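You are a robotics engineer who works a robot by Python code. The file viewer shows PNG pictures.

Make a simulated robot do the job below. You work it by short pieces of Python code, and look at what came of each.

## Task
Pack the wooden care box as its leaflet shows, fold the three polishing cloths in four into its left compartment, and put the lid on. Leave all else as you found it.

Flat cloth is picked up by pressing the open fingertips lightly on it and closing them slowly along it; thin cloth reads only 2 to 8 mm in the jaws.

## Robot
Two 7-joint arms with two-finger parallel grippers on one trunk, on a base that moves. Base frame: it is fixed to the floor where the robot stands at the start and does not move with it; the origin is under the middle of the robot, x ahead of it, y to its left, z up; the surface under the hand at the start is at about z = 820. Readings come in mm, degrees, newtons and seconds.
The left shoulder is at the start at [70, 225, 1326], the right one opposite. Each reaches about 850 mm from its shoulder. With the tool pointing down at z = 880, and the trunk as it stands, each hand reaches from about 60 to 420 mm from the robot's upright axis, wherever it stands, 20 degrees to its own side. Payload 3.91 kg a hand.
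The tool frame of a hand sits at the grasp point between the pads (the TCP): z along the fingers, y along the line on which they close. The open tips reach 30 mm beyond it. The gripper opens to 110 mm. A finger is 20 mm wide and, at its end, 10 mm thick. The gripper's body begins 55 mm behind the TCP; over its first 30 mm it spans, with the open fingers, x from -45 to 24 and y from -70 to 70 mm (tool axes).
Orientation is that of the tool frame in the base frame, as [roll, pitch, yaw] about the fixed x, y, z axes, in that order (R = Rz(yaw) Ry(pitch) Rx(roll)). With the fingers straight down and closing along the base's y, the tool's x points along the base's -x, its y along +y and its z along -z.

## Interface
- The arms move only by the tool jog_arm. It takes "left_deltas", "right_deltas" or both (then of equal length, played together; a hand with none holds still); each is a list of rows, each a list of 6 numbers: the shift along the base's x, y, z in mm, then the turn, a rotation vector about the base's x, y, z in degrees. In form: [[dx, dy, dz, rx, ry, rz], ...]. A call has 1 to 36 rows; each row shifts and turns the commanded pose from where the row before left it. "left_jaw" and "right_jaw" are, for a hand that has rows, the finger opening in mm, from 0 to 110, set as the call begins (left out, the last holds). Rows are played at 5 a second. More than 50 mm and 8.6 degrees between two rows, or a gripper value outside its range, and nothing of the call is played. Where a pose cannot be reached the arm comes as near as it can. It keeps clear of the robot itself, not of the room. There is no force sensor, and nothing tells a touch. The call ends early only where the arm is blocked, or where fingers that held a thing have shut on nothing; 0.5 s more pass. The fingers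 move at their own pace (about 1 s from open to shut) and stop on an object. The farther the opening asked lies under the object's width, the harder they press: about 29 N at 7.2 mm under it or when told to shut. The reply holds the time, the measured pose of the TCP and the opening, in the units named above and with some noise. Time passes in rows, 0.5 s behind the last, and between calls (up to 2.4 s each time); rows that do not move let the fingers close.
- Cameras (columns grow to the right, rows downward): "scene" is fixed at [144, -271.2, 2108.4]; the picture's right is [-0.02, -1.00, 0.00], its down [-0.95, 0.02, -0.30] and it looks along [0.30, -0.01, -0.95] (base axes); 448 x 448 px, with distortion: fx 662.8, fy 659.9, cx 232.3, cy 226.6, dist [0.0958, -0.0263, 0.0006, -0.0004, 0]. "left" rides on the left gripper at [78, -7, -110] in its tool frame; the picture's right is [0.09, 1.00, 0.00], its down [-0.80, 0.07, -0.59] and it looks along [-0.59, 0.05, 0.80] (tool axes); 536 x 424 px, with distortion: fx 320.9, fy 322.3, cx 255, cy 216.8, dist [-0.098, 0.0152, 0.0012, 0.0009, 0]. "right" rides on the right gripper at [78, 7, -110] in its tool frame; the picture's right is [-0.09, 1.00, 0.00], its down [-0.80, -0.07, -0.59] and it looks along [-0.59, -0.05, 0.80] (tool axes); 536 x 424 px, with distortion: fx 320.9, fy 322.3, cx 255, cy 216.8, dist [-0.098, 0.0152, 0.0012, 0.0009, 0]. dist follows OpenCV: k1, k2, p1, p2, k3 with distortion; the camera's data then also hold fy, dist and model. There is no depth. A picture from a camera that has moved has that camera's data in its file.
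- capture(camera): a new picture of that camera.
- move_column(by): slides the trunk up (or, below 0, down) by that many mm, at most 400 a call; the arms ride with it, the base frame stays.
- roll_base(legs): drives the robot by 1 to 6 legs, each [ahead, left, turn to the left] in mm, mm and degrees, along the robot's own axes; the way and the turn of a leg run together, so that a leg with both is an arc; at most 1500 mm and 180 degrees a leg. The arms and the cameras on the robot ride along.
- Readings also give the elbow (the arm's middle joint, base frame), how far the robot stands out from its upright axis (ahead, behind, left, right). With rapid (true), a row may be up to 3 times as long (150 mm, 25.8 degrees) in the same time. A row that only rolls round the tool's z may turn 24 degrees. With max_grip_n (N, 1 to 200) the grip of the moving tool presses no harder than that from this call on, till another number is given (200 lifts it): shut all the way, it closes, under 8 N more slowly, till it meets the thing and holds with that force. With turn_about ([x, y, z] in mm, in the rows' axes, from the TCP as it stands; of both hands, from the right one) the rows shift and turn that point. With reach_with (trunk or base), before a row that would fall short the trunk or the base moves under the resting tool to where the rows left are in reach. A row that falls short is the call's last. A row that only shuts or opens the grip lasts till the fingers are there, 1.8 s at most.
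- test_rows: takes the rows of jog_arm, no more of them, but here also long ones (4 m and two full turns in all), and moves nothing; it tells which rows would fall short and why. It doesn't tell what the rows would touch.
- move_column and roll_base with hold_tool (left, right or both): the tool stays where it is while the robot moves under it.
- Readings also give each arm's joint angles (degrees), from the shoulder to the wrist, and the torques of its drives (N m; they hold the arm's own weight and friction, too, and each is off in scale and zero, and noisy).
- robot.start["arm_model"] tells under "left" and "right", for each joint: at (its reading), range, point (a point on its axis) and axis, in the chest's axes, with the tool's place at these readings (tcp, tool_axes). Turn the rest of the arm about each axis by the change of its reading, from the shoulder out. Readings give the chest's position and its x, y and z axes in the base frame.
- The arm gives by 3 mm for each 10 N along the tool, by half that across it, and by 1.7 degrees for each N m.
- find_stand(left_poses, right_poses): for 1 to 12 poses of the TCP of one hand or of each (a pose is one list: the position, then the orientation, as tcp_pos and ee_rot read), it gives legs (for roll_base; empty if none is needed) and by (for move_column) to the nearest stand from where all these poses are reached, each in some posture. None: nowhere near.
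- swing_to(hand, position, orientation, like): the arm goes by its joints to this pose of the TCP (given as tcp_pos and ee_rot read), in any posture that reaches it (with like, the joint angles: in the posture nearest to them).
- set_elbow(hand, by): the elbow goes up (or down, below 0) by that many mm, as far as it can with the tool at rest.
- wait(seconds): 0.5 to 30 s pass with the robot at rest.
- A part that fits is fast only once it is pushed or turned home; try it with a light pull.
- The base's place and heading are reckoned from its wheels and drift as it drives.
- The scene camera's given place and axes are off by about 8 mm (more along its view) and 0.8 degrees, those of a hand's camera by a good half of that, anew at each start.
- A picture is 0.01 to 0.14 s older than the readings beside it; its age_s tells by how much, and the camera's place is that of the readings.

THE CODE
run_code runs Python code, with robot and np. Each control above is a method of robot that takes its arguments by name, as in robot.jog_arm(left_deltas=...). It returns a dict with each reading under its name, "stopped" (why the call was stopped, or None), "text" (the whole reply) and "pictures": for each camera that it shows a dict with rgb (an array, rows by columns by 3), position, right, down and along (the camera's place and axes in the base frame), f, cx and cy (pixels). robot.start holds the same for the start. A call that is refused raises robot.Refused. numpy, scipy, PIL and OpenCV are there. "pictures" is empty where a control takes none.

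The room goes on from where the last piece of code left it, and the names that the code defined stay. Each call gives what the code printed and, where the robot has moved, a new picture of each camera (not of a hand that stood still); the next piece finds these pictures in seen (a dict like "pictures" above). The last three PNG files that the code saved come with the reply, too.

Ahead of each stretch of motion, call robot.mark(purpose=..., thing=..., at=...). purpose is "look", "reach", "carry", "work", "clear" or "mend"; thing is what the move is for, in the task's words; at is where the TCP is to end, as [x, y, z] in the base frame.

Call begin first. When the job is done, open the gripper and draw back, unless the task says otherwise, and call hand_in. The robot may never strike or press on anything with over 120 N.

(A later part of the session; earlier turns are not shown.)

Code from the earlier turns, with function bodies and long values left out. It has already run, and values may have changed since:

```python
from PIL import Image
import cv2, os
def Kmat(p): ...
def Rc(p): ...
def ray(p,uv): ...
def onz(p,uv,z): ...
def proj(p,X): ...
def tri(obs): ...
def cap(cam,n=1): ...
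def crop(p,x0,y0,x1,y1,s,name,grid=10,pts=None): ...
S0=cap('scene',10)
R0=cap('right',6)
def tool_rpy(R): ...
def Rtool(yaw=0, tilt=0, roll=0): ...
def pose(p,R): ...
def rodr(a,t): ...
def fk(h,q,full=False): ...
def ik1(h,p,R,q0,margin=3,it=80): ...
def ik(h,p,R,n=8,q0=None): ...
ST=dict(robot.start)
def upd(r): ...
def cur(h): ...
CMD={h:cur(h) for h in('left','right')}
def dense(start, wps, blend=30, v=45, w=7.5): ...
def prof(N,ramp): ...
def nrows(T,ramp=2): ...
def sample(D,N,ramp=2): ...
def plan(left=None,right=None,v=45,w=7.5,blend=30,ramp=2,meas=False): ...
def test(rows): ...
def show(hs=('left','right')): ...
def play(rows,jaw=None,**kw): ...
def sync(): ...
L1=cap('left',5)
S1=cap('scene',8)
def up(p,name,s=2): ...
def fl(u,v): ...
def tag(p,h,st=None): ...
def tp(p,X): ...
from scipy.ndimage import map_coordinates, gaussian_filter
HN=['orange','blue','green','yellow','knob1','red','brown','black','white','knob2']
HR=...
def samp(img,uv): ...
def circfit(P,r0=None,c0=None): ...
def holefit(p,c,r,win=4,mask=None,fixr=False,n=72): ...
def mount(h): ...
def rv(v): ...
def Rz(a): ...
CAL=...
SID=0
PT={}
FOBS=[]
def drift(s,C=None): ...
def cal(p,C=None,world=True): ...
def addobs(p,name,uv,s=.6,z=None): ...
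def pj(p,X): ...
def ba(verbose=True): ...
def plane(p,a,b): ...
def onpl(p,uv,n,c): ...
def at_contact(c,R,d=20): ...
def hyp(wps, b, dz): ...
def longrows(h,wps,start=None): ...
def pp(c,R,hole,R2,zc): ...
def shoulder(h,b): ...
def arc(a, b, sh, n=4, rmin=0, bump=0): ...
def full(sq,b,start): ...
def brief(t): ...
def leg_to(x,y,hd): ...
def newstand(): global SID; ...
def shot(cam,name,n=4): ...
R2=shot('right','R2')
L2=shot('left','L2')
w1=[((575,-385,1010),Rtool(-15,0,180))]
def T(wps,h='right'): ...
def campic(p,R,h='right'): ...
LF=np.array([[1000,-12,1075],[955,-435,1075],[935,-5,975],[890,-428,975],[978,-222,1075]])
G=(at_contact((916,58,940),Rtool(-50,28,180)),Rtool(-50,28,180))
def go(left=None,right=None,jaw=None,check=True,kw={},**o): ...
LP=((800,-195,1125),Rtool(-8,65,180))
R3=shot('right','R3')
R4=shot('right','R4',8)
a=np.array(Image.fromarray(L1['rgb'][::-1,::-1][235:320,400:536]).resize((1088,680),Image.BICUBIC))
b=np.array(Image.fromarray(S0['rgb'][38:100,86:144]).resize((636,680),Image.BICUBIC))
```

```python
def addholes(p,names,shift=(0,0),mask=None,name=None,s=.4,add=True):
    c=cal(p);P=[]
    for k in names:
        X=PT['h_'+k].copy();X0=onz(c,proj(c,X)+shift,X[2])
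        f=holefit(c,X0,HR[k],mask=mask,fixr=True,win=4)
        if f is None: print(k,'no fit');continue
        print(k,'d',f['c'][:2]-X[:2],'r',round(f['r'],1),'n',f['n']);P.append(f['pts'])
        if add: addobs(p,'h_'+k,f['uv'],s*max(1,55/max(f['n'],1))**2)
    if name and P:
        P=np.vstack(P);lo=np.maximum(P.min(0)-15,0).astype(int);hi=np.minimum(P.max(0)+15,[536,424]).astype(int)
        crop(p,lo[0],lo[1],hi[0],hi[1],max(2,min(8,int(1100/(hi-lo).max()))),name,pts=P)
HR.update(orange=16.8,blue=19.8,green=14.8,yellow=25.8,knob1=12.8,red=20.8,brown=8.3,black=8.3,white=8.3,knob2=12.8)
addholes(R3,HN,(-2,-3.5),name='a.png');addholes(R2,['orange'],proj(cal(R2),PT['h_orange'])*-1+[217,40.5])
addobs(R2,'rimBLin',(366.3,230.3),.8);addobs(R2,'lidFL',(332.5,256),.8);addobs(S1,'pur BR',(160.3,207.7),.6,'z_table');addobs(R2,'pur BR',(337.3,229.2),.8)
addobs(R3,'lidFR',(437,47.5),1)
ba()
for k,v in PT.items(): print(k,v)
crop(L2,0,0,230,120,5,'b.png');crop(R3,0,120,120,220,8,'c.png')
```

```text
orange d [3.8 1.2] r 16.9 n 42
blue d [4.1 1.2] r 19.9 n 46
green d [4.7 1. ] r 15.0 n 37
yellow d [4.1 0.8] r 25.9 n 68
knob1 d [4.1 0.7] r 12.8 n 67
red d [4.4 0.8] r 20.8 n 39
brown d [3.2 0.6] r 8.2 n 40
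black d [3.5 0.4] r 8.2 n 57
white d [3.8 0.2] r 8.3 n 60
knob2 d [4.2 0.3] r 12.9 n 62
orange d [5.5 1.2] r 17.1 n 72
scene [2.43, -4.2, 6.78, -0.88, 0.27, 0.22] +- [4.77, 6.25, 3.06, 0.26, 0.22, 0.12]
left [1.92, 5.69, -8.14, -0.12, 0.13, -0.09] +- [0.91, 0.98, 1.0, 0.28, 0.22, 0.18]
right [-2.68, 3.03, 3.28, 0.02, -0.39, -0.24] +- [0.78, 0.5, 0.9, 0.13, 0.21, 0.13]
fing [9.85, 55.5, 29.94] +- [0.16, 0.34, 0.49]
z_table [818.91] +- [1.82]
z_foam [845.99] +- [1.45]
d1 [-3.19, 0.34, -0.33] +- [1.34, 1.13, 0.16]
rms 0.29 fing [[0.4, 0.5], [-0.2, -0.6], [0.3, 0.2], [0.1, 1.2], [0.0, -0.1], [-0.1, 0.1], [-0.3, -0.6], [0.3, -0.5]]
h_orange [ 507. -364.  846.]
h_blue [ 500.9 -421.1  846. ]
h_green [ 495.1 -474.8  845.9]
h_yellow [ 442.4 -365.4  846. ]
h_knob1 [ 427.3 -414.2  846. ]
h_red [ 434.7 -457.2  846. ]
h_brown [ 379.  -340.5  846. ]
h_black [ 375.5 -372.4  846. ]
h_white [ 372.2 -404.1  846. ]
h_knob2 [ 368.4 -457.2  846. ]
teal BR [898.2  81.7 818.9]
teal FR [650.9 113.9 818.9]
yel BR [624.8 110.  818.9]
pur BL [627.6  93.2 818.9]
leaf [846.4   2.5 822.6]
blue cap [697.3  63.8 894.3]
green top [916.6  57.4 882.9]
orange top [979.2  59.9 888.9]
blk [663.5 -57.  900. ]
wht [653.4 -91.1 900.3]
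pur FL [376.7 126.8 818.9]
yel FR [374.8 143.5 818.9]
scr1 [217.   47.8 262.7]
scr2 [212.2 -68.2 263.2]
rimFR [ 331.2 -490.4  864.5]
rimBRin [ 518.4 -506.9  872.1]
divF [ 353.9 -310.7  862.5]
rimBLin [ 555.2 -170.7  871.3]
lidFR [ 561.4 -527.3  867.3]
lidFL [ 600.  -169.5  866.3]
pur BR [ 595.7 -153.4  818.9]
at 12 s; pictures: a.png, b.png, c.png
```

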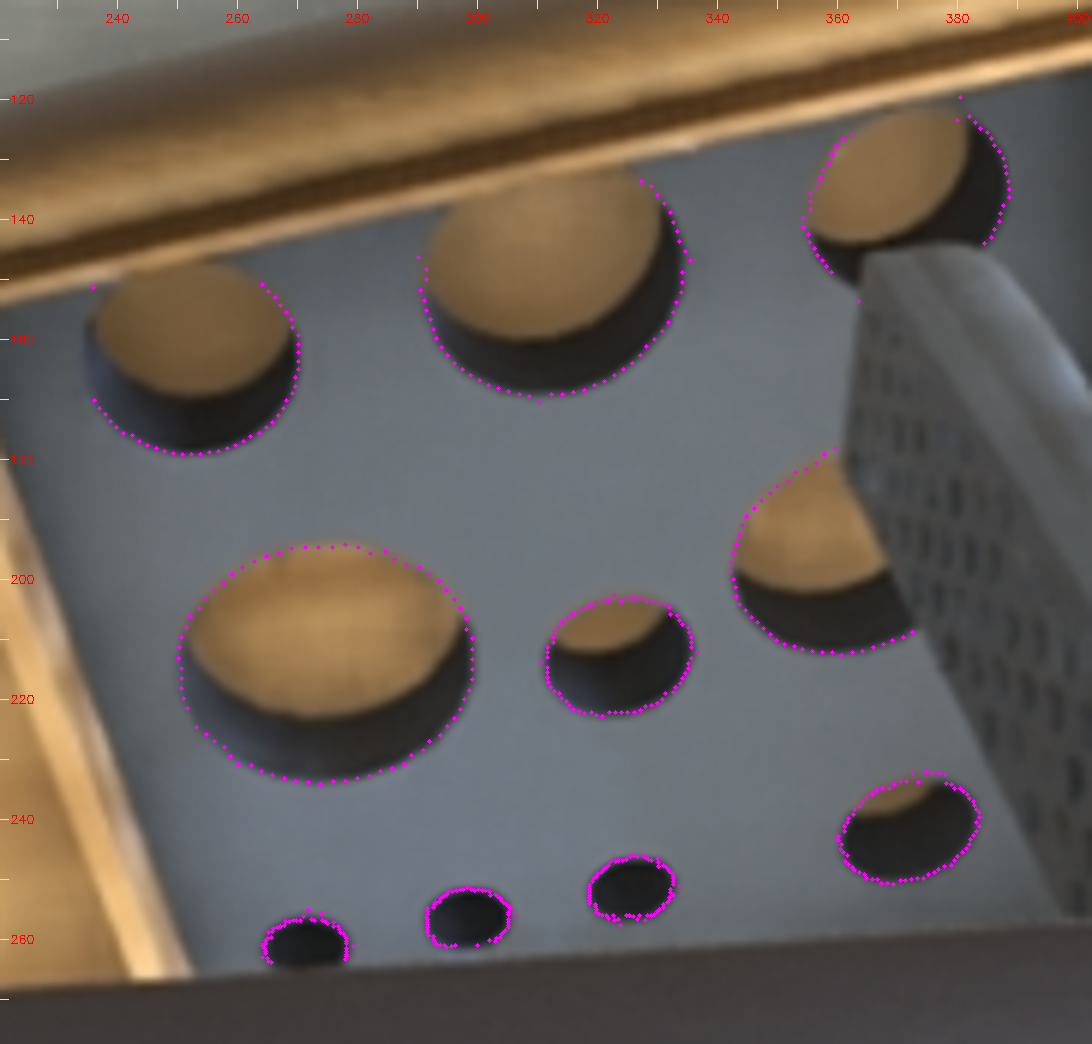

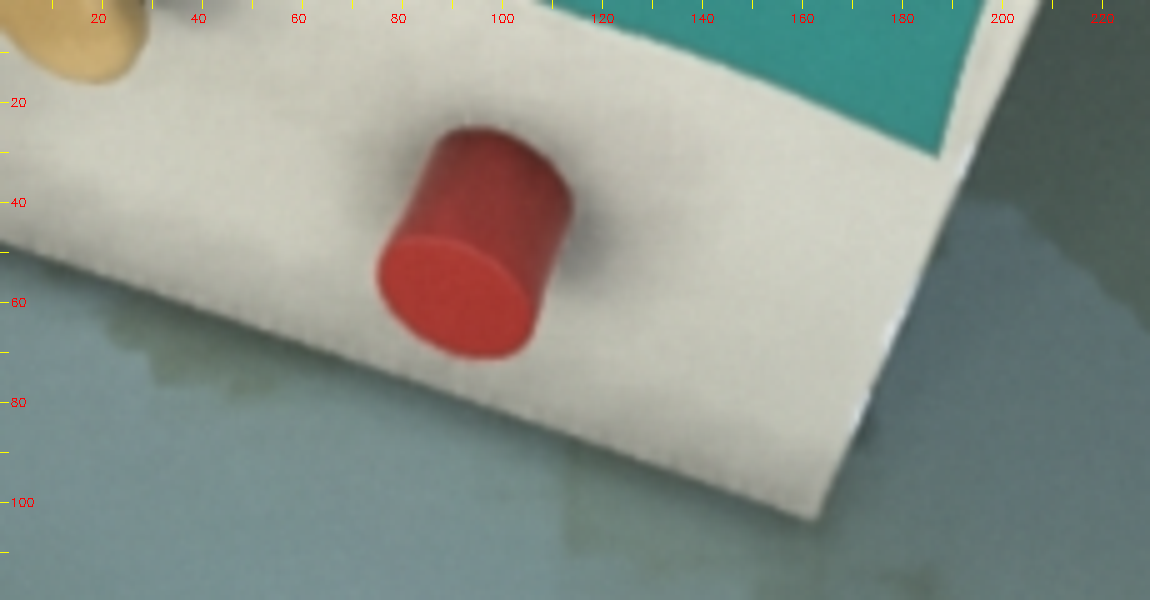

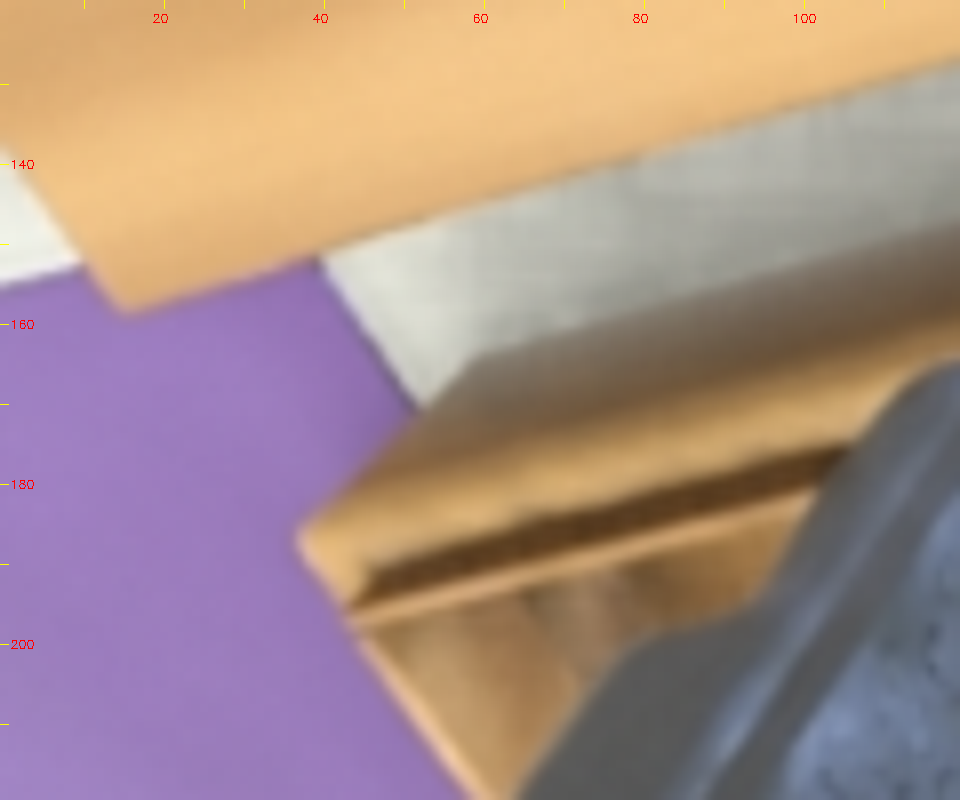

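```python
addobs(R3,'lidFL',(15.5,159),.8)
for nm,a,b,z in [('teal BL',fl(488,505),(187.5,31),'z_table'),('tblBL',fl(531,448),(163,103.7),'z_table'),('red top',(237.6,193),(90.3,59.2),None)]:
    addobs(L1,nm,a,1,z);addobs(L2,nm,b,.8)
ba(False);print(PT['red top'],PT['tblBL'],CAL['d1'],CAL['z_table'],CAL['z_foam'])
def W(p,R,*a):
    Rd,td=drift(SID);return (Rd.T@(np.array(p,float)-td),None if R is None else Rd.T@R)+a
def curW(h='right'):
    Rd,td=drift(SID);p,R=cur(h);return Rd@p+td,Rd@R
Rg=Rtool(-50,28,180);cg=np.array([916.5,57.4,872])
hov=at_contact(cg,Rg,20+65)
robot.mark(purpose='reach',thing='green bottle',at=list(W(at_contact(cg,Rg),Rg)[0]))
path=[W((815,-90,1040),Rtool(-18,38,180)),W(hov,Rg)]
print(T(path+[W(at_contact(cg,Rg),Rg)]))
go(right=path,jaw={'right':48},blend=80);show(['right'])
R5=shot('right','R5');crop(R5,100,0,420,280,4,'a.png',pts=proj(cal(R5),[PT['green top'],PT['orange top'],PT['teal BR'],PT['leaf']]))
```

```text
[983.2 220.1 862.7] [1080.6  321.   818.4] [-2.7  0.5 -0.4] [818.4] [846.1]
OK
right tcp [893.9, 91.3, 947.2] rot [-179.9, -27.8, -49.5] open 48.3 elbow [729.0, -50.0, 1327.0] 
   q [91.8, 7.9, -122.3, 73.5, -76.3, -12.0, 38.1] cmd err [0.1 0.2 0.1]
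t 16.6 base [320.1, 125.1, 10.4] chest [325.3, 129.8, 1328.1] stopped None
at 17 s; pictures: scene, right, a.png
```

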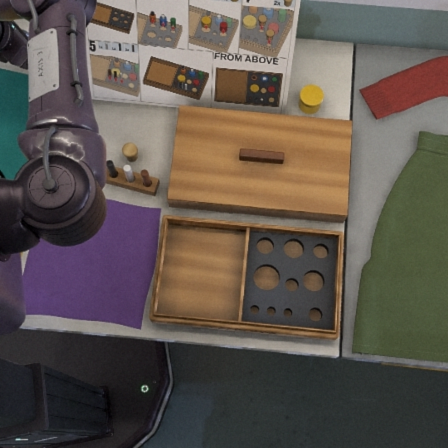

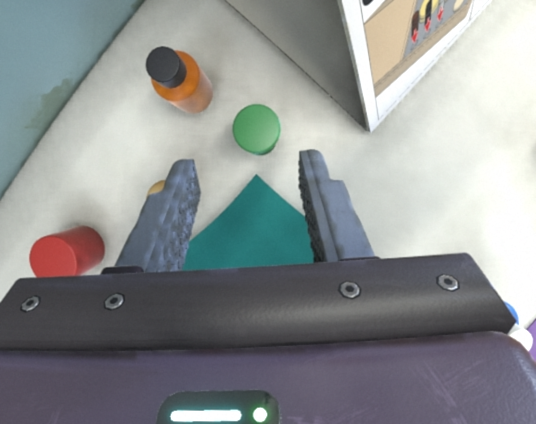

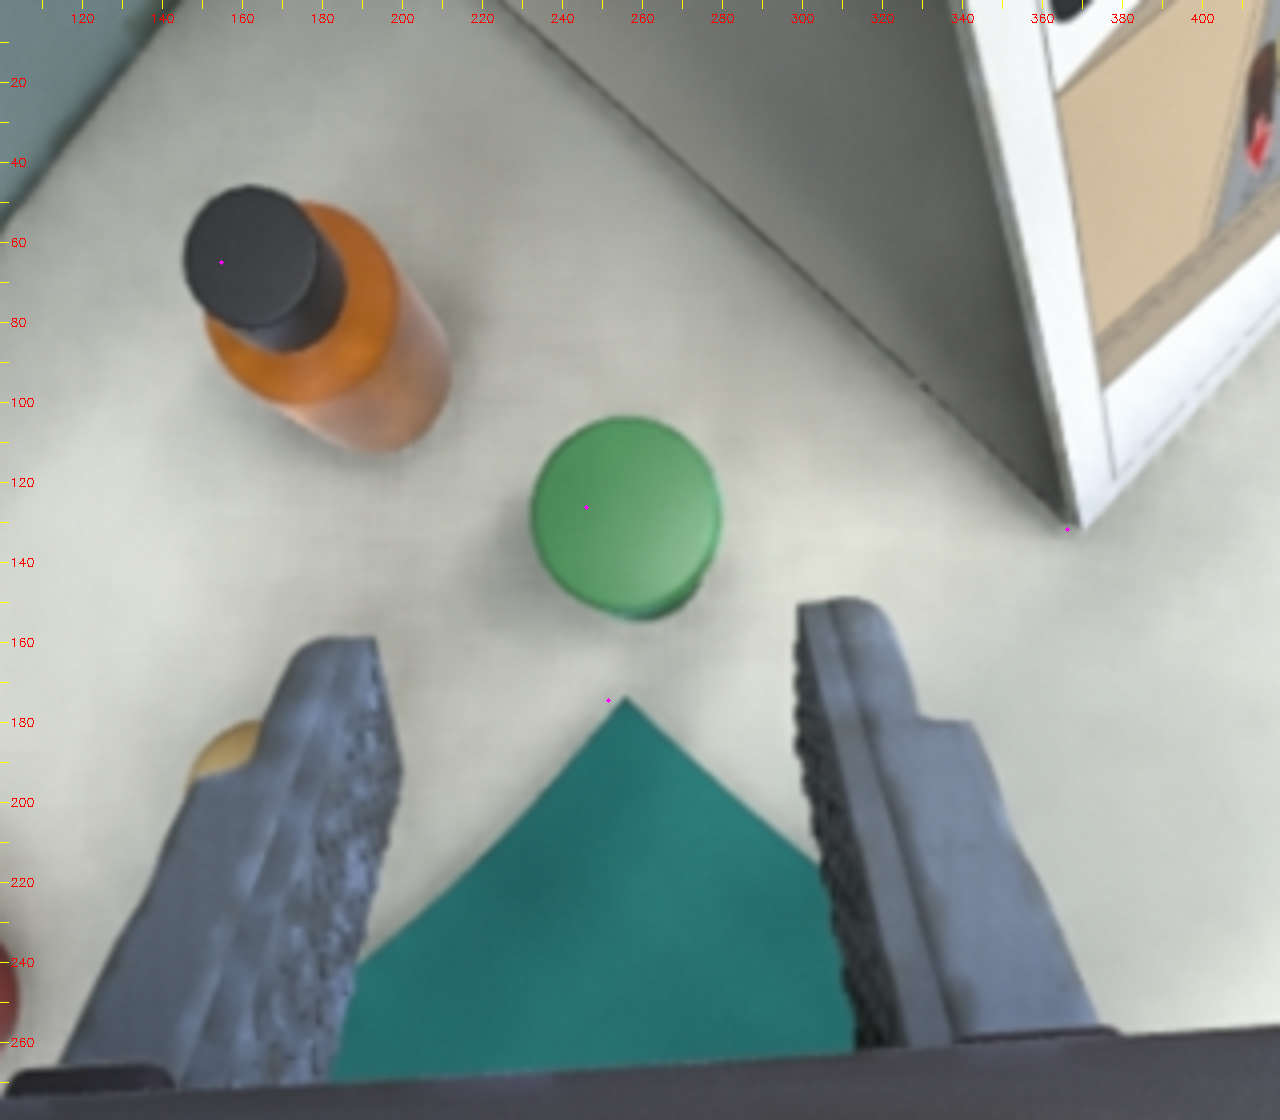

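```python
def discfit(p,c,r,win=2.5,n=72,arcs=None,fixr=False,mask=None):
    c=np.array(c,float);r0=r;img=p['rgb']
    for it in range(3):
        a=np.linspace(0,2*np.pi,n,endpoint=False);t=np.linspace(win,-win,31)
        X=np.stack([c[0]+np.cos(a)[:,None]*(r+t),c[1]+np.sin(a)[:,None]*(r+t),np.full((n,31),c[2])],-1)
        uv=proj(p,X.reshape(-1,3)).reshape(n,31,2);I=samp(img,uv);P=[];u0=proj(p,c)
        for i in range(n):
            if arcs is not None:
                an=np.degrees(np.arctan2(-(uv[i,15,1]-u0[1]),uv[i,15,0]-u0[0]))
                if not any((an-lo)%360<=(hi-lo) for lo,hi in arcs): continue
            g=np.linalg.norm(np.gradient(gaussian_filter(I[i],(1.2,0)),axis=0),axis=1);k=int(np.argmax(g))
            if k in(0,30) or g[k]<1: continue
            o=.5*(g[k-1]-g[k+1])/(g[k-1]-2*g[k]+g[k+1]);tt=np.interp(k+o,np.arange(31),t)
            P.append([c[0]+np.cos(a[i])*(r+tt),c[1]+np.sin(a[i])*(r+tt)])
        P=np.array(P);x,res=circfit(P,r0 if fixr else None,c[:2]);c[:2]=x[:2];r=x[2];win=max(win*.7,1.5)
    return dict(c=c,r=r,uv=proj(p,c),n=int((abs(res)<.4).sum()),pts=proj(p,np.c_[P,np.full(len(P),c[2])]))
c=cal(R5)
f=discfit(c,onz(c,(256,128.2),883),13);g=discfit(c,onz(c,(161.3,63.6),889),9.3)
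print({k:v for k,v in f.items() if k!='pts'},{k:v for k,v in g.items() if k!='pts'})
addobs(R5,'green top',f['uv'],.7);addobs(R5,'orange top',g['uv'],.7);addobs(R5,'teal BR',(255.8,173.3),.8);addobs(R5,'leaf',(370,131.5),1.2)
for sx,sy,a in[(1,-1,(193,158.8)),(-1,-1,(199.8,192)),(1,1,(298.8,150.3)),(-1,1,(298.3,186))]: FOBS.append((R5,sx,sy,np.array(a)))
ba()
for k in('green top','orange top','teal BR','leaf','h_green','h_orange'): print(k,PT[k])
c=cal(R5);print(onz(c,f['uv'],PT['green top'][2]),onz(c,g['uv'],PT['orange top'][2]))
print('leaflet side base',onz(c,(225,0),819),'wall',onz(c,(100,55),819),onz(c,(143,0),819))
```

```text
{'c': array([912.4,  55.6, 883. ]), 'r': np.float64(14.283145798081652), 'uv': array([256. , 128.5]), 'n': 61} {'c': array([977.6,  57.4, 889. ]), 'r': np.float64(10.002159599522763), 'uv': array([162. ,  63.7]), 'n': 64}
scene [3.87, -2.05, 6.59, -0.97, 0.32, 0.17] +- [3.94, 5.68, 2.67, 0.23, 0.19, 0.11]
left [2.8, 6.27, -8.69, 0.04, -0.06, 0.02] +- [0.69, 0.67, 0.82, 0.18, 0.17, 0.15]
right [-2.35, 3.14, 2.64, 0.03, -0.44, -0.25] +- [0.68, 0.36, 0.78, 0.1, 0.18, 0.11]
fing [9.77, 55.76, 29.87] +- [0.13, 0.22, 0.48]
z_table [819.57] +- [1.49]
z_foam [846.71] +- [1.31]
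d1 [-2.72, 0.55, -0.39] +- [0.96, 0.86, 0.11]
rms 0.32 fing [[0.4, 0.5], [-0.1, -0.3], [0.1, -0.3], [0.2, 1.0], [-0.0, -0.0], [-0.2, 0.3], [-0.3, -1.0], [0.4, -0.8], [-0.2, -0.3], [0.5, 1.2], [-0.3, -0.1], [0.5, 0.1]]
green top [911.8  55.7 888.3]
orange top [975.8  57.5 893.1]
teal BR [897.9  79.8 819.6]
leaf [845.6   1.5 824.3]
h_green [ 495.1 -474.8  846.7]
h_orange [ 506.9 -364.   846.7]
[911.8  55.8 888.3] [975.8  57.5 893.1]
leaflet side base [995.6 -14.5 819. ] wall [1056.1   75.8  819. ] [1050.3   21.1  819. ]
at 17 s; pictures: none, as the robot has not moved
```

```python
def wallz(p,uv,k):
    c=cal(p);d=ray(c,uv)[0];o=c['position'][:2]-PT['h_'+k][:2]
    t=np.roots([d[:2]@d[:2],2*o@d[:2],o@o-HR[k]**2]).max();return c['position'][2]+t*d[2]
print('floor',wallz(R3,(274,223),'yellow'),wallz(R3,(253,169.3),'orange'),wallz(R3,(309,160),'blue'),wallz(R0,(301,163),'red'),wallz(R2,(217,61),'orange'))
def grip(h,o,n=None,rows=1):
    kw={} if n is None else dict(max_grip_n=n)
    return play({h:np.zeros((rows,6))},{h:o},**kw)
cg=np.array([911.8,55.8,876]);a=W(at_contact(cg,Rg),Rg)
robot.mark(purpose='reach',thing='green bottle',at=list(a[0]))
go(right=[W(at_contact(cg,Rg,20+30),Rg),a],v=22,ramp=1);show(['right'])
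R6=shot('right','R6')
grip('right',0,20);show(['right'])
R7=shot('right','R7')
c=cal(R7);crop(R7,150,60,350,280,5,'a.png',pts=proj(c,[PT['green top']]))
c=cal(R6);crop(R6,150,60,350,280,5,'b.png',pts=proj(c,[PT['green top']]))
```

```text
floor 827.4079702912659 826.6963995463373 827.4781308373238 826.8927384932592 828.3562659144086
right tcp [909.4, 66.7, 893.3] rot [-179.9, -27.8, -49.5] open 48.3 elbow [727.0, -53.0, 1295.0] 
   q [85.8, 8.3, -125.8, 66.3, -69.4, -13.9, 33.0] cmd err [ 0.5  0.3 -0.4]
t 17.8 base [320.1, 125.1, 10.4] chest [325.5, 129.7, 1328.1] stopped None
right tcp [909.4, 66.6, 893.8] rot [-179.8, -28.1, -49.6] open 26.2 elbow [727.0, -53.0, 1295.0] 
   q [85.8, 8.3, -125.8, 66.5, -69.4, -14.3, 33.2] cmd err [0.5 0.2 0.1]
t 19.8 base [320.1, 125.1, 10.4] chest [325.4, 129.7, 1328.1] stopped None
at 20 s; pictures: scene, right, a.png, b.png
```

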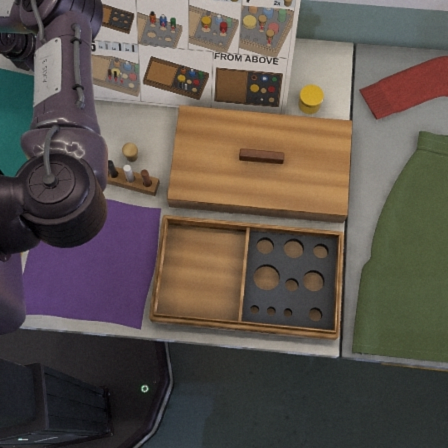

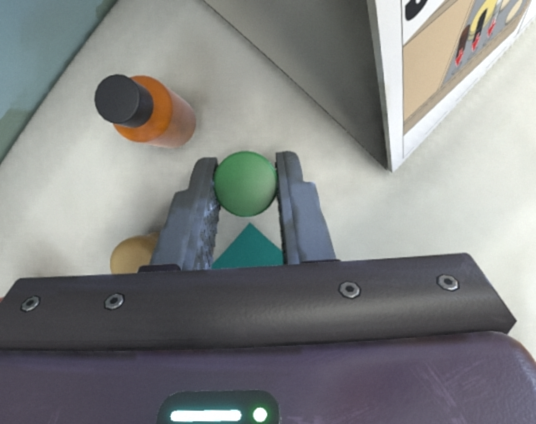

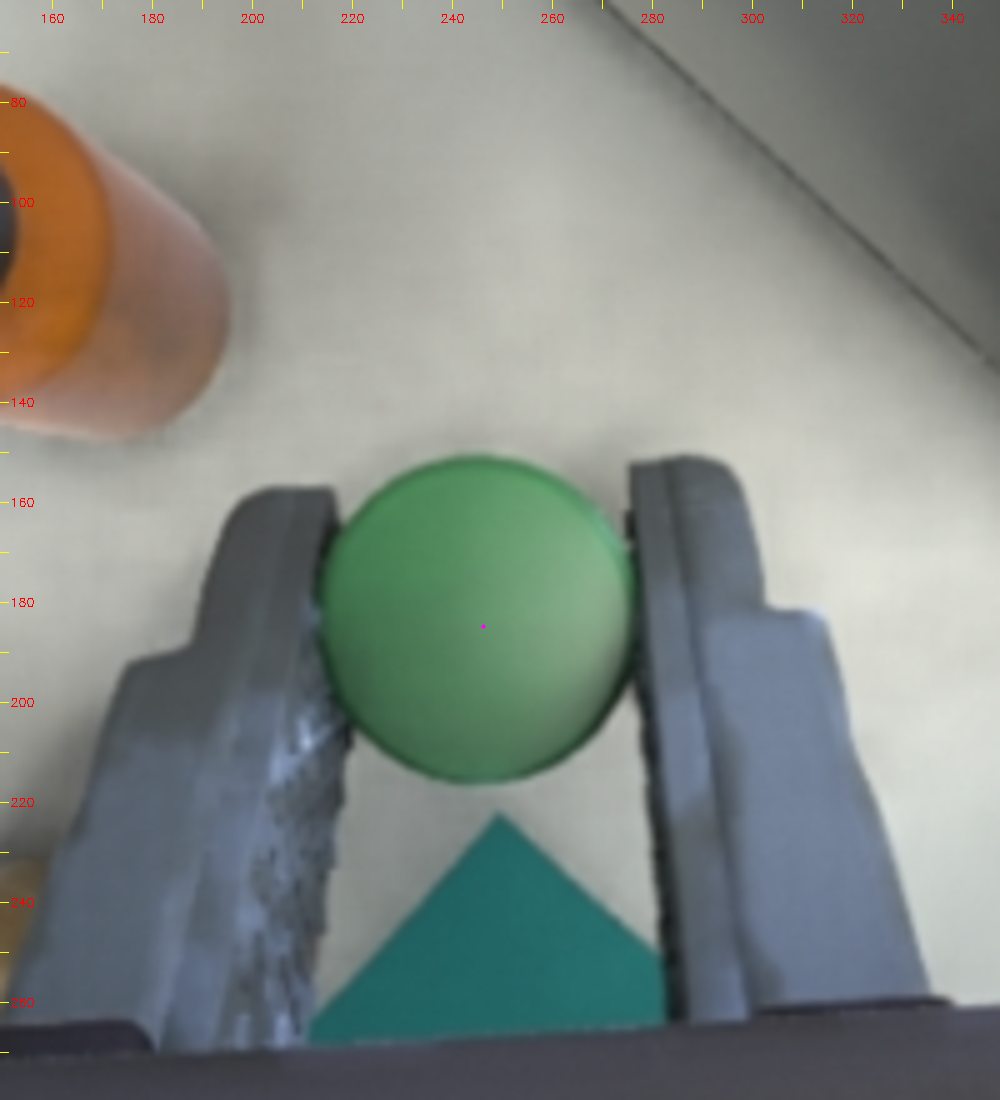

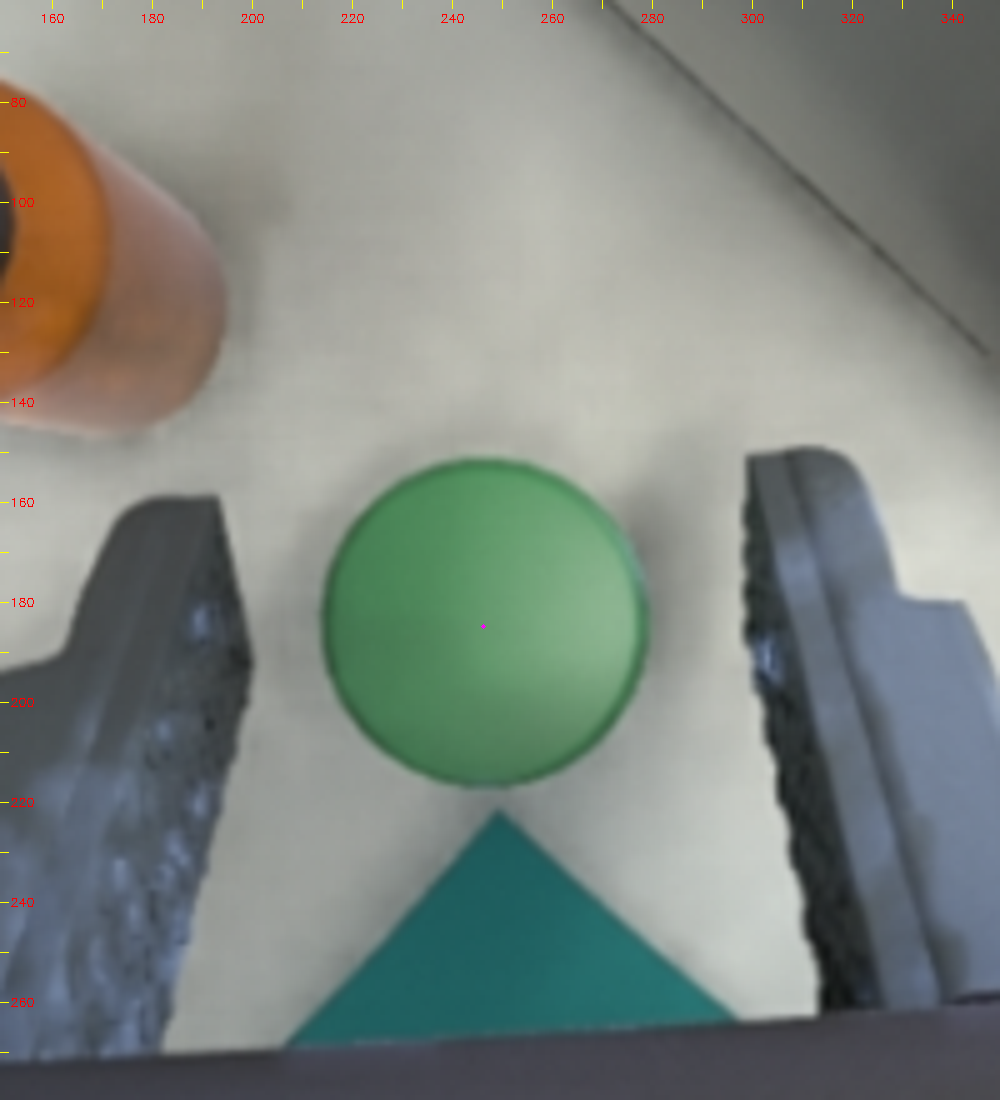

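```python
c=cal(R6);f=discfit(c,onz(c,(246.7,184),888),13.7);g=discfit(c,onz(c,proj(c,PT['orange top']),893),9.8)
print(f['c'],f['r'],g['c'],g['r'],g['n'])
addobs(R6,'green top',f['uv'],.7);addobs(R6,'orange top',g['uv'],.7);addobs(R6,'teal BR',(249.3,221.3),.8)
for sx,sy,a in[(1,-1,(216,157)),(1,1,(275.3,152.2))]: FOBS.append((R7,sx,sy,np.array(a)))
ba(False);print(PT['green top'],CAL['right'],CAL['z_table'],CAL['z_foam'])
HELD={}
def sethold(p,uv,ztop,r,arcs=None):
    c=cal(p);f=discfit(c,onz(c,uv,ztop),r,arcs=arcs);Rd,td=drift(p['sid']);tcp=Rd@p['tcp']+td;R=Rd@p['Rt']
    bot=np.r_[f['c'][:2],CAL['z_table'][0]]
    HELD.update(top=R.T@(f['c']-tcp),bot=R.T@(bot-tcp),ax=R.T@[0,0,1.],r=f['r'],uv=f['uv'],R=R,arcs=arcs)
    print('held top',HELD['top'],'r',round(f['r'],2),'uv',f['uv'],'n',f['n'])
def place_pose(xy,zb,dyaw):
    R=Rz(dyaw)@HELD['R'];return np.r_[xy[:2],zb]-R@HELD['bot'],R
sethold(R7,(245.2,183.3),PT['green top'][2],13.7,arcs=[(30,150),(210,330)])
hg=PT['h_green'];dy=32
path=[W(*place_pose((900,58),880,0)),W(*place_pose((800,20),930,5)),W(*place_pose((725,-140),940,15)),W(*place_pose((620,-350),935,25)),W(*place_pose(hg,915,dy)),W(*place_pose(hg,858,dy),20)]
print(T(path+[W(*place_pose(hg,827,dy))]))
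rows=plan(right=path,blend=45);print(len(rows['right']),test(rows))
```

```text
[911.9  55.7 888. ] 13.86640867044682 [975.9  57.8 893. ] 9.801810259216936 64
[911.9  55.8 888.4] [-2.2  3.1  2.6  0.  -0.5 -0.3] [819.7] [846.8]
held top [6.  0.  9.4] r 13.85 uv [245.  183.9] n 44
OK
22 every row is in reach
at 20 s; pictures: scene
```

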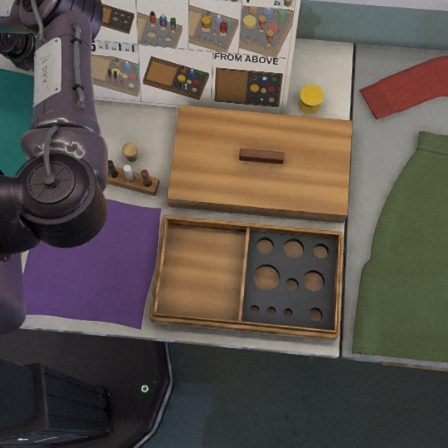

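```python
robot.mark(purpose='carry',thing='green bottle',at=list(W(*place_pose(hg,827,dy))[0]))
play(rows);show(['right'])
def heldnow(p):
    Rd,td=drift(p['sid']);tcp=Rd@p['tcp']+td;R=Rd@p['Rt'];c=cal(p)
    top=tcp+R@HELD['top'];f=discfit(c,top,HELD['r'],arcs=HELD['arcs'],fixr=True)
    print('top px',f['uv'],'was',HELD['uv'],'top shift',f['c']-top,'bottom at',tcp+R@HELD['bot'],'axis',np.round(R@HELD['ax'],3).tolist())
    return tcp+R@HELD['bot']
def ring(c,r,n=40):
    a=np.linspace(0,2*np.pi,n,endpoint=False);return np.c_[c[0]+r*np.cos(a),c[1]+r*np.sin(a),np.full(n,c[2])]
R8=shot('right','R8');heldnow(R8)
c=cal(R8);crop(R8,0,0,400,290,3,'a.png',pts=np.vstack([proj(c,ring(PT['h_'+k],HR[k])) for k in HN]))
```

```text
right tcp [492.9, -470.2, 932.0] rot [-179.8, -28.1, -17.7] open 26.2 elbow [317.0, -338.0, 1433.0] 
   q [51.8, 132.0, -131.3, 106.9, 11.6, 8.4, -87.7] cmd err [ 0.3  1.  -0.1]
t 25.5 base [320.1, 125.1, 10.4] chest [322.1, 126.4, 1325.9] stopped None
top px [246.9 184.5] was [245.  183.9] top shift [-0.5 -0.7  0. ] bottom at [ 495.4 -473.8  857.9] axis [0.0, -0.0, 1.0]
at 26 s; pictures: scene, right, a.png
```

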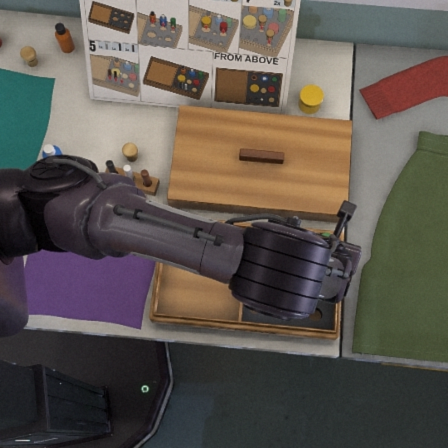

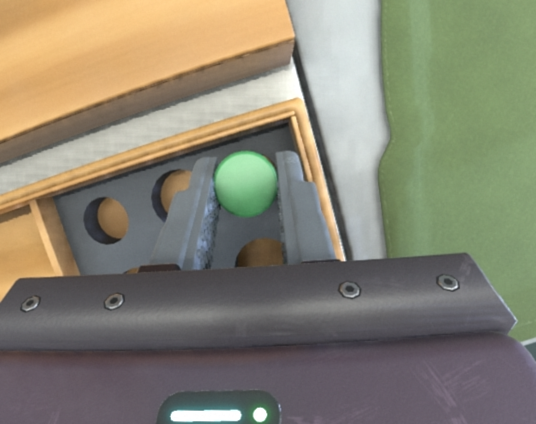

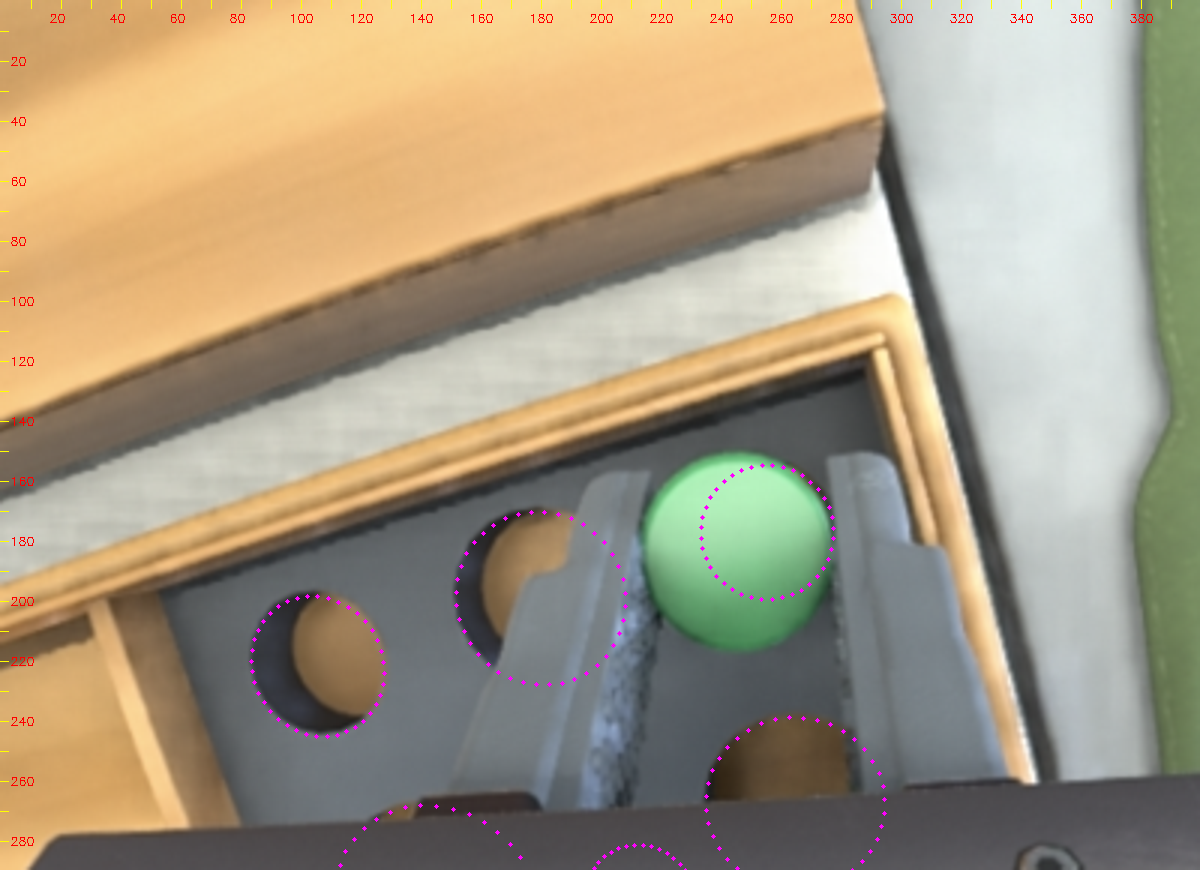

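```python
def gmask(p,extra=()):
    m=np.zeros((424,536),np.uint8);c=cal(p,world=False);g=p['open']/2
    for s in(-1,1):
        for z0,z1,th in((30.5,6,11.5),(9,-60,21)):
            X=np.array([[x,s*y,z] for x in(-10.5,10.5) for y in(g-.8,g+th) for z in(z0,z1)])@p['Rt'].T+p['tcp']
            cv2.fillConvexPoly(m,cv2.convexHull(proj(c,X).round().astype(np.int32)),1)
    y0,y1=(272,250) if p['hand']=='right' else (231,266)
    cv2.fillConvexPoly(m,np.array([[0,y0],[535,y1],[535,423],[0,423]],np.int32),1)
    for X in extra: cv2.fillConvexPoly(m,cv2.convexHull(proj(cal(p),X).round().astype(np.int32)),1)
    return m>0
addholes(R8,['orange','blue','red'],mask=gmask(R8),name='a.png',s=.5)
addobs(R8,'lidFR',(294.3,36.5),1)
ba();print(PT['h_green'])
c=cal(R8)
for k in['orange','blue','red']:
    f=holefit(c,PT['h_'+k],HR[k],mask=gmask(R8),fixr=True)
    if f: print(k,f['c']-PT['h_'+k],f['n'])
heldnow(R8)
```

```text
orange d [ 0.9 -0.5] r 16.9 n 71
blue no fit
red no fit
scene [3.15, -1.89, 7.16, -0.99, 0.29, 0.21] +- [3.6, 5.43, 2.5, 0.23, 0.17, 0.1]
left [2.97, 6.16, -9.21, 0.02, -0.08, -0.02] +- [0.6, 0.62, 0.74, 0.16, 0.15, 0.15]
right [-2.06, 3.12, 2.13, 0.08, -0.49, -0.33] +- [0.57, 0.31, 0.66, 0.08, 0.13, 0.09]
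fing [9.76, 55.84, 29.55] +- [0.12, 0.17, 0.47]
z_table [820.2] +- [1.29]
z_foam [847.29] +- [0.88]
d1 [-2.89, 0.57, -0.39] +- [0.94, 0.75, 0.1]
rms 0.32 fing [[0.5, 0.3], [-0.1, -0.3], [0.1, -0.5], [0.2, 0.9], [0.0, 0.2], [-0.2, 0.4], [-0.3, -0.9], [0.4, -0.8], [-0.1, -0.3], [0.5, 1.1], [-0.1, 0.0], [0.6, 0.1], [-0.1, -0.4], [-0.3, -0.2]]
[ 495.1 -474.8  847.3]
orange [ 0.3 -0.2  0. ] 70
top px [246.9 184.5] was [245.  183.9] top shift [-0.7 -0.6  0. ] bottom at [ 495.2 -473.8  857.9] axis [-0.0, -0.0, 1.0]
at 26 s; pictures: a.png
```

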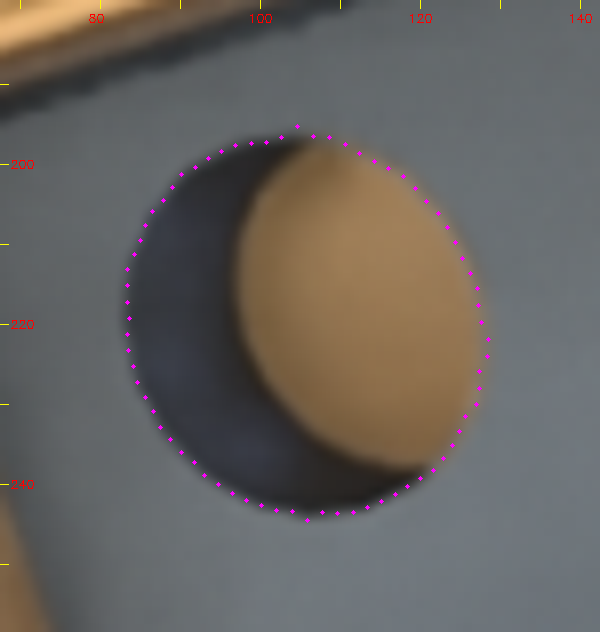

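```python
sethold(R7,(245.2,183.3),PT['green top'][2],13.7,arcs=[(30,150),(210,330)])
def botnow(h='right'):
    p,R=curW(h);return p+R@HELD['bot']
def shift(d,h='right',v=12,pre=None,jaw=None,**k):
    Rd,_=drift(SID);p,R=CMD[h];d=Rd.T@np.array(d,float)
    wps=[(p+d,R)] if pre is None else [(p+Rd.T@np.array(pre,float),R),(p+d,R)]
    return go(**{h:wps},v=v,ramp=1,blend=0,jaw=jaw,check=False,**k)
def tq(h='right'): print('torques',ST[h+'_joint torques'])
tq()
b=botnow();e=PT['h_green']+[.2,-.1,0]-b;print(b,e)
shift([e[0],e[1],840-b[2]],pre=[e[0],e[1],-5],v=7);show(['right']);tq();print(botnow())
R9=shot('right','R9',2);heldnow(R9)
```

```text
held top [6.1 0.  8.9] r 13.86 uv [245.  183.9] n 44
torques [-6.07, 9.94, 2.35, -1.33, 1.01, -0.03, -0.07]
[ 495.1 -473.7  858.4] [  0.2  -1.2 -11.1]
right tcp [492.7, -471.6, 913.8] rot [-179.8, -28.1, -17.7] open 26.2 elbow [322.0, -346.0, 1418.0] 
   q [54.7, 129.2, -134.9, 104.3, 13.2, 7.6, -87.7] cmd err [-0.2  0.8  0.1]
t 26.8 base [320.1, 125.1, 10.4] chest [322.1, 126.4, 1325.9] stopped None
torques [-5.21, 8.71, 2.15, -1.74, 0.93, -0.06, -0.02]
[ 494.9 -475.1  840.2]
top px [246.7 184.3] was [245.  183.9] top shift [-0.4 -0.6  0. ] bottom at [ 494.9 -475.1  840.2] axis [-0.0, -0.0, 1.0]
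at 27 s; pictures: scene, right
```

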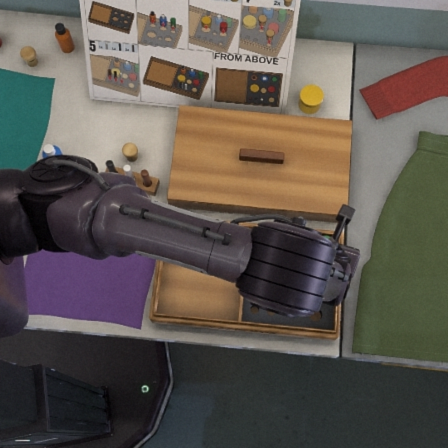

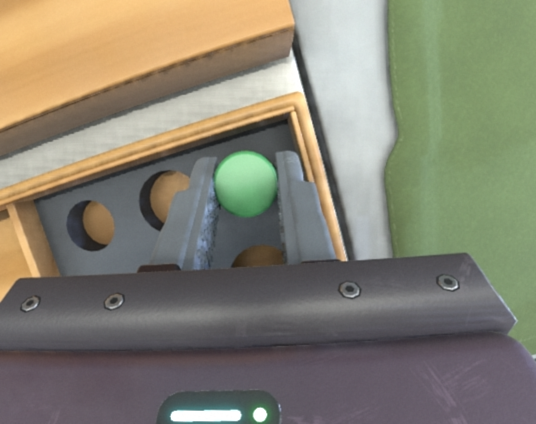

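```python
shift([0,0,828-botnow()[2]],v=7);print(botnow());tq()
robot.mark(purpose='clear',thing='green bottle',at=list(CMD['right'][0]+[0,0,45]))
grip('right',33)
R10=shot('right','R10',2)
p0,R0_=curW();Rb=Rtool(-85,0,180)
robot.mark(purpose='reach',thing='blue bottle',at=[697,64,900])
path=[W(p0+[-5,0,55],R0_,22,25),W((620,-330,990),Rtool(-35,18,180)),W((720,-130,990),Rtool(-60,8,180)),W((697,64,962),Rb)]
print(T(path+[W((697,64,890),Rb)]))
rows=plan(right=path,blend=60);print(len(rows['right']),test(rows))
```

```text
[ 495.  -475.5  828.2]
torques [-5.37, 8.43, 1.61, -1.32, 0.91, -0.06, -0.07]
OK
18 every row is in reach
at 28 s; pictures: scene, right
```

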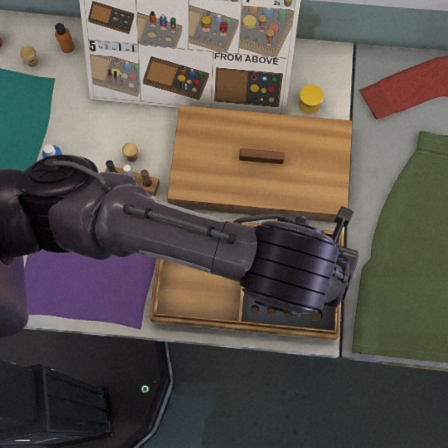

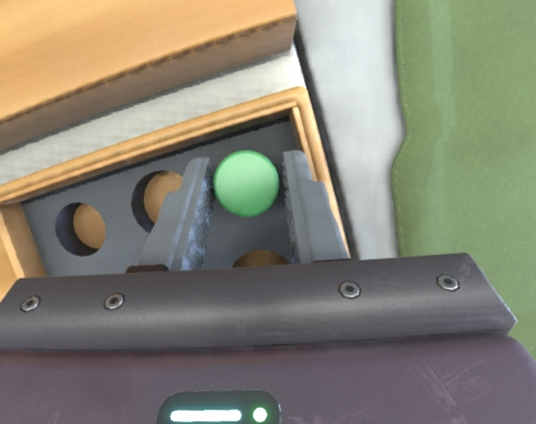

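```python
play(rows);show(['right'])
R11=shot('right','R11');c=cal(R11)
B=PT['blue cap']
crop(R11,150,20,350,200,6,'a.png',pts=np.vstack([proj(c,ring(B,10,20)),proj(c,ring([B[0],B[1],820],18.5,30)),proj(c,ring([B[0],B[1],875],18.5,30))]))
```

```text
right tcp [699.9, 66.4, 961.9] rot [179.9, 0.1, -84.4] open 33.1 elbow [703.0, -204.0, 1322.0] 
   q [90.8, 38.4, -111.6, 119.4, -71.0, -9.8, 84.2] cmd err [-0.4  0.4 -0.1]
t 33.5 base [320.1, 125.1, 10.4] chest [324.7, 129.0, 1325.6] stopped None
at 34 s; pictures: scene, right, a.png
```

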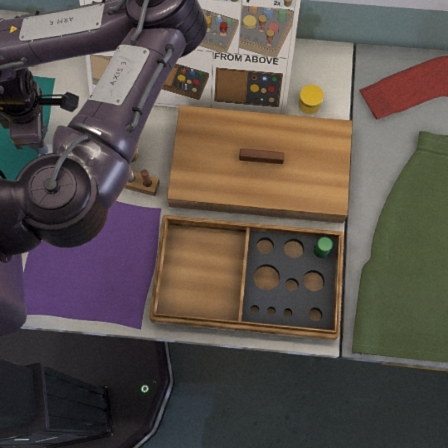

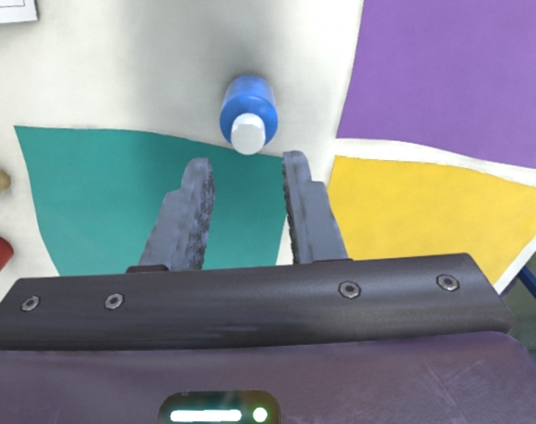

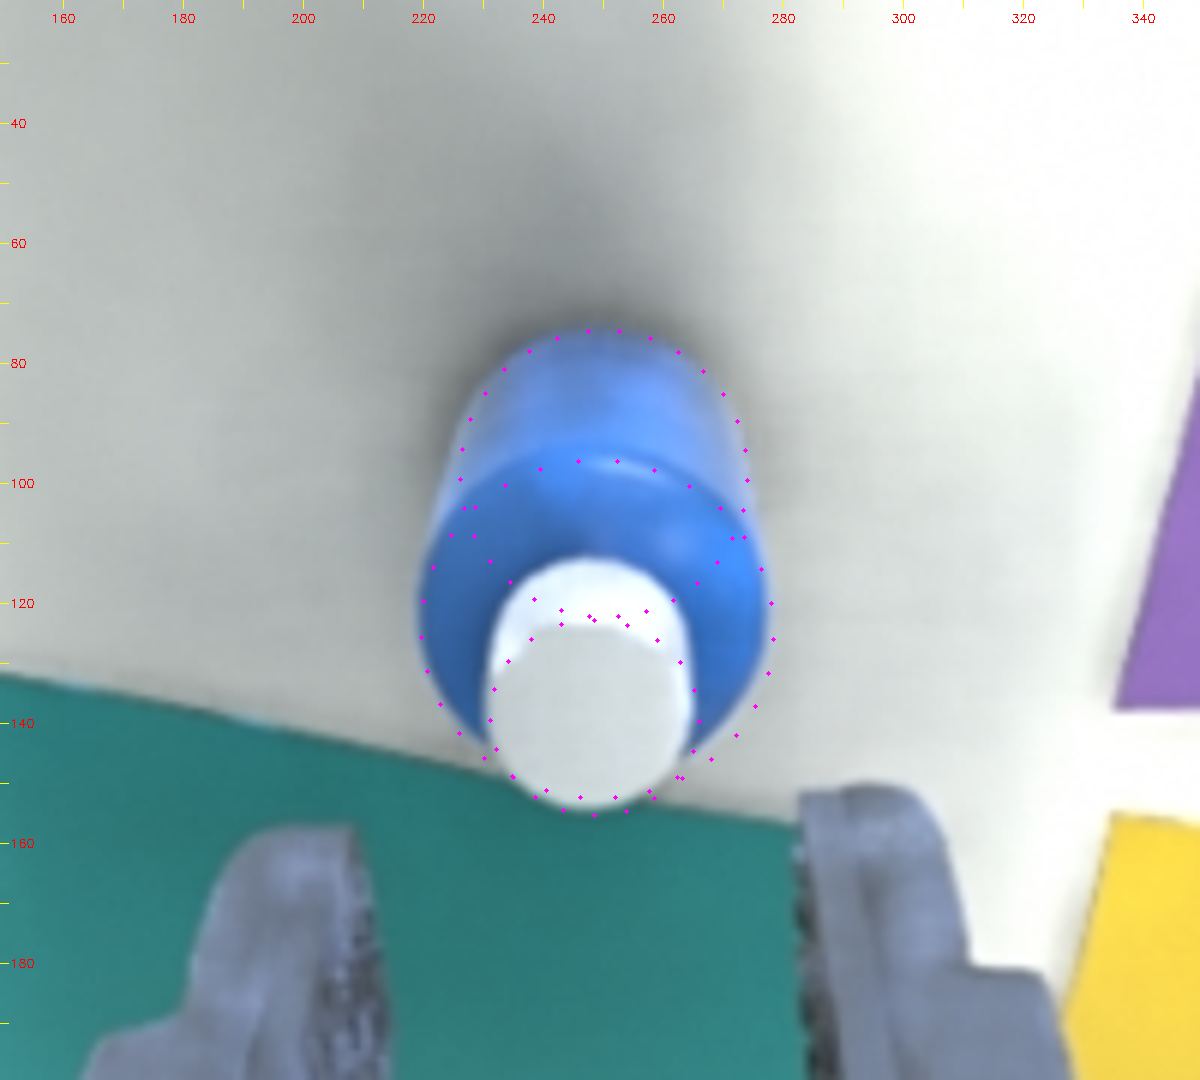

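```python
c=cal(R11);g=discfit(c,onz(c,(247.7,138.6),894),10,win=1.5);print(g['c'],g['r'],g['uv'],g['n'])
addobs(R11,'blue cap',g['uv'],.7);addobs(R11,'pur BL',(335.2,137.8),.8);addobs(R11,'yel BR',(334.8,154.8),.8);addobs(R11,'teal BR',(14.2,125.6),1.2)
ba();B=PT['blue cap'];print(B)
c=cal(R11);f=discfit(c,[B[0],B[1],820],18.5,win=1.5,arcs=[(10,170)],fixr=True);print('base',f['c'],f['r'])
a=W((B[0],B[1],B[2]-14+30),Rb)
robot.mark(purpose='reach',thing='blue bottle',at=list(a[0]))
go(right=[a],v=18,ramp=1);grip('right',0,20);show(['right'])
R12=shot('right','R12');c=cal(R12)
crop(R12,170,100,330,280,6,'a.png',pts=np.vstack([proj(c,ring(B,10,20)),proj(c,ring([B[0],B[1],820],18.5,30)),proj(c,ring([B[0],B[1],872],18.5,30))]))
```

```text
[697.2  63.8 894. ] 9.735868515390473 [247.4 139.2] 58
scene [3.05, -1.83, 7.38, -0.99, 0.29, 0.21] +- [3.5, 5.3, 2.4, 0.22, 0.16, 0.1]
left [3.06, 6.18, -9.43, 0.02, -0.1, -0.01] +- [0.57, 0.61, 0.73, 0.16, 0.14, 0.15]
right [-1.95, 3.22, 1.85, 0.1, -0.51, -0.31] +- [0.56, 0.3, 0.64, 0.08, 0.13, 0.09]
fing [9.76, 55.88, 29.4] +- [0.12, 0.17, 0.48]
z_table [820.7] +- [0.98]
z_foam [847.54] +- [0.86]
d1 [-2.69, 0.46, -0.4] +- [0.92, 0.73, 0.1]
rms 0.34 fing [[0.6, 0.3], [-0.1, -0.3], [0.2, -0.5], [0.2, 0.9], [-0.0, 0.2], [-0.2, 0.4], [-0.3, -0.9], [0.4, -0.8], [-0.2, -0.3], [0.4, 1.1], [-0.1, 0.0], [0.6, 0.1], [-0.2, -0.4], [-0.3, -0.2]]
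[697.3  63.1 895.5]
base [697.3  63.7 820. ] 19.318173104925084
right tcp [699.9, 65.5, 911.8] rot [179.8, 0.1, -84.4] open 18.9 elbow [705.0, -197.0, 1294.0] 
   q [84.6, 36.7, -114.6, 113.7, -65.7, -14.8, 79.6] cmd err [-0.5  0.2  0.3]
t 35.9 base [320.1, 125.1, 10.4] chest [324.8, 128.9, 1325.6] stopped None
at 36 s; pictures: scene, right, a.png
```

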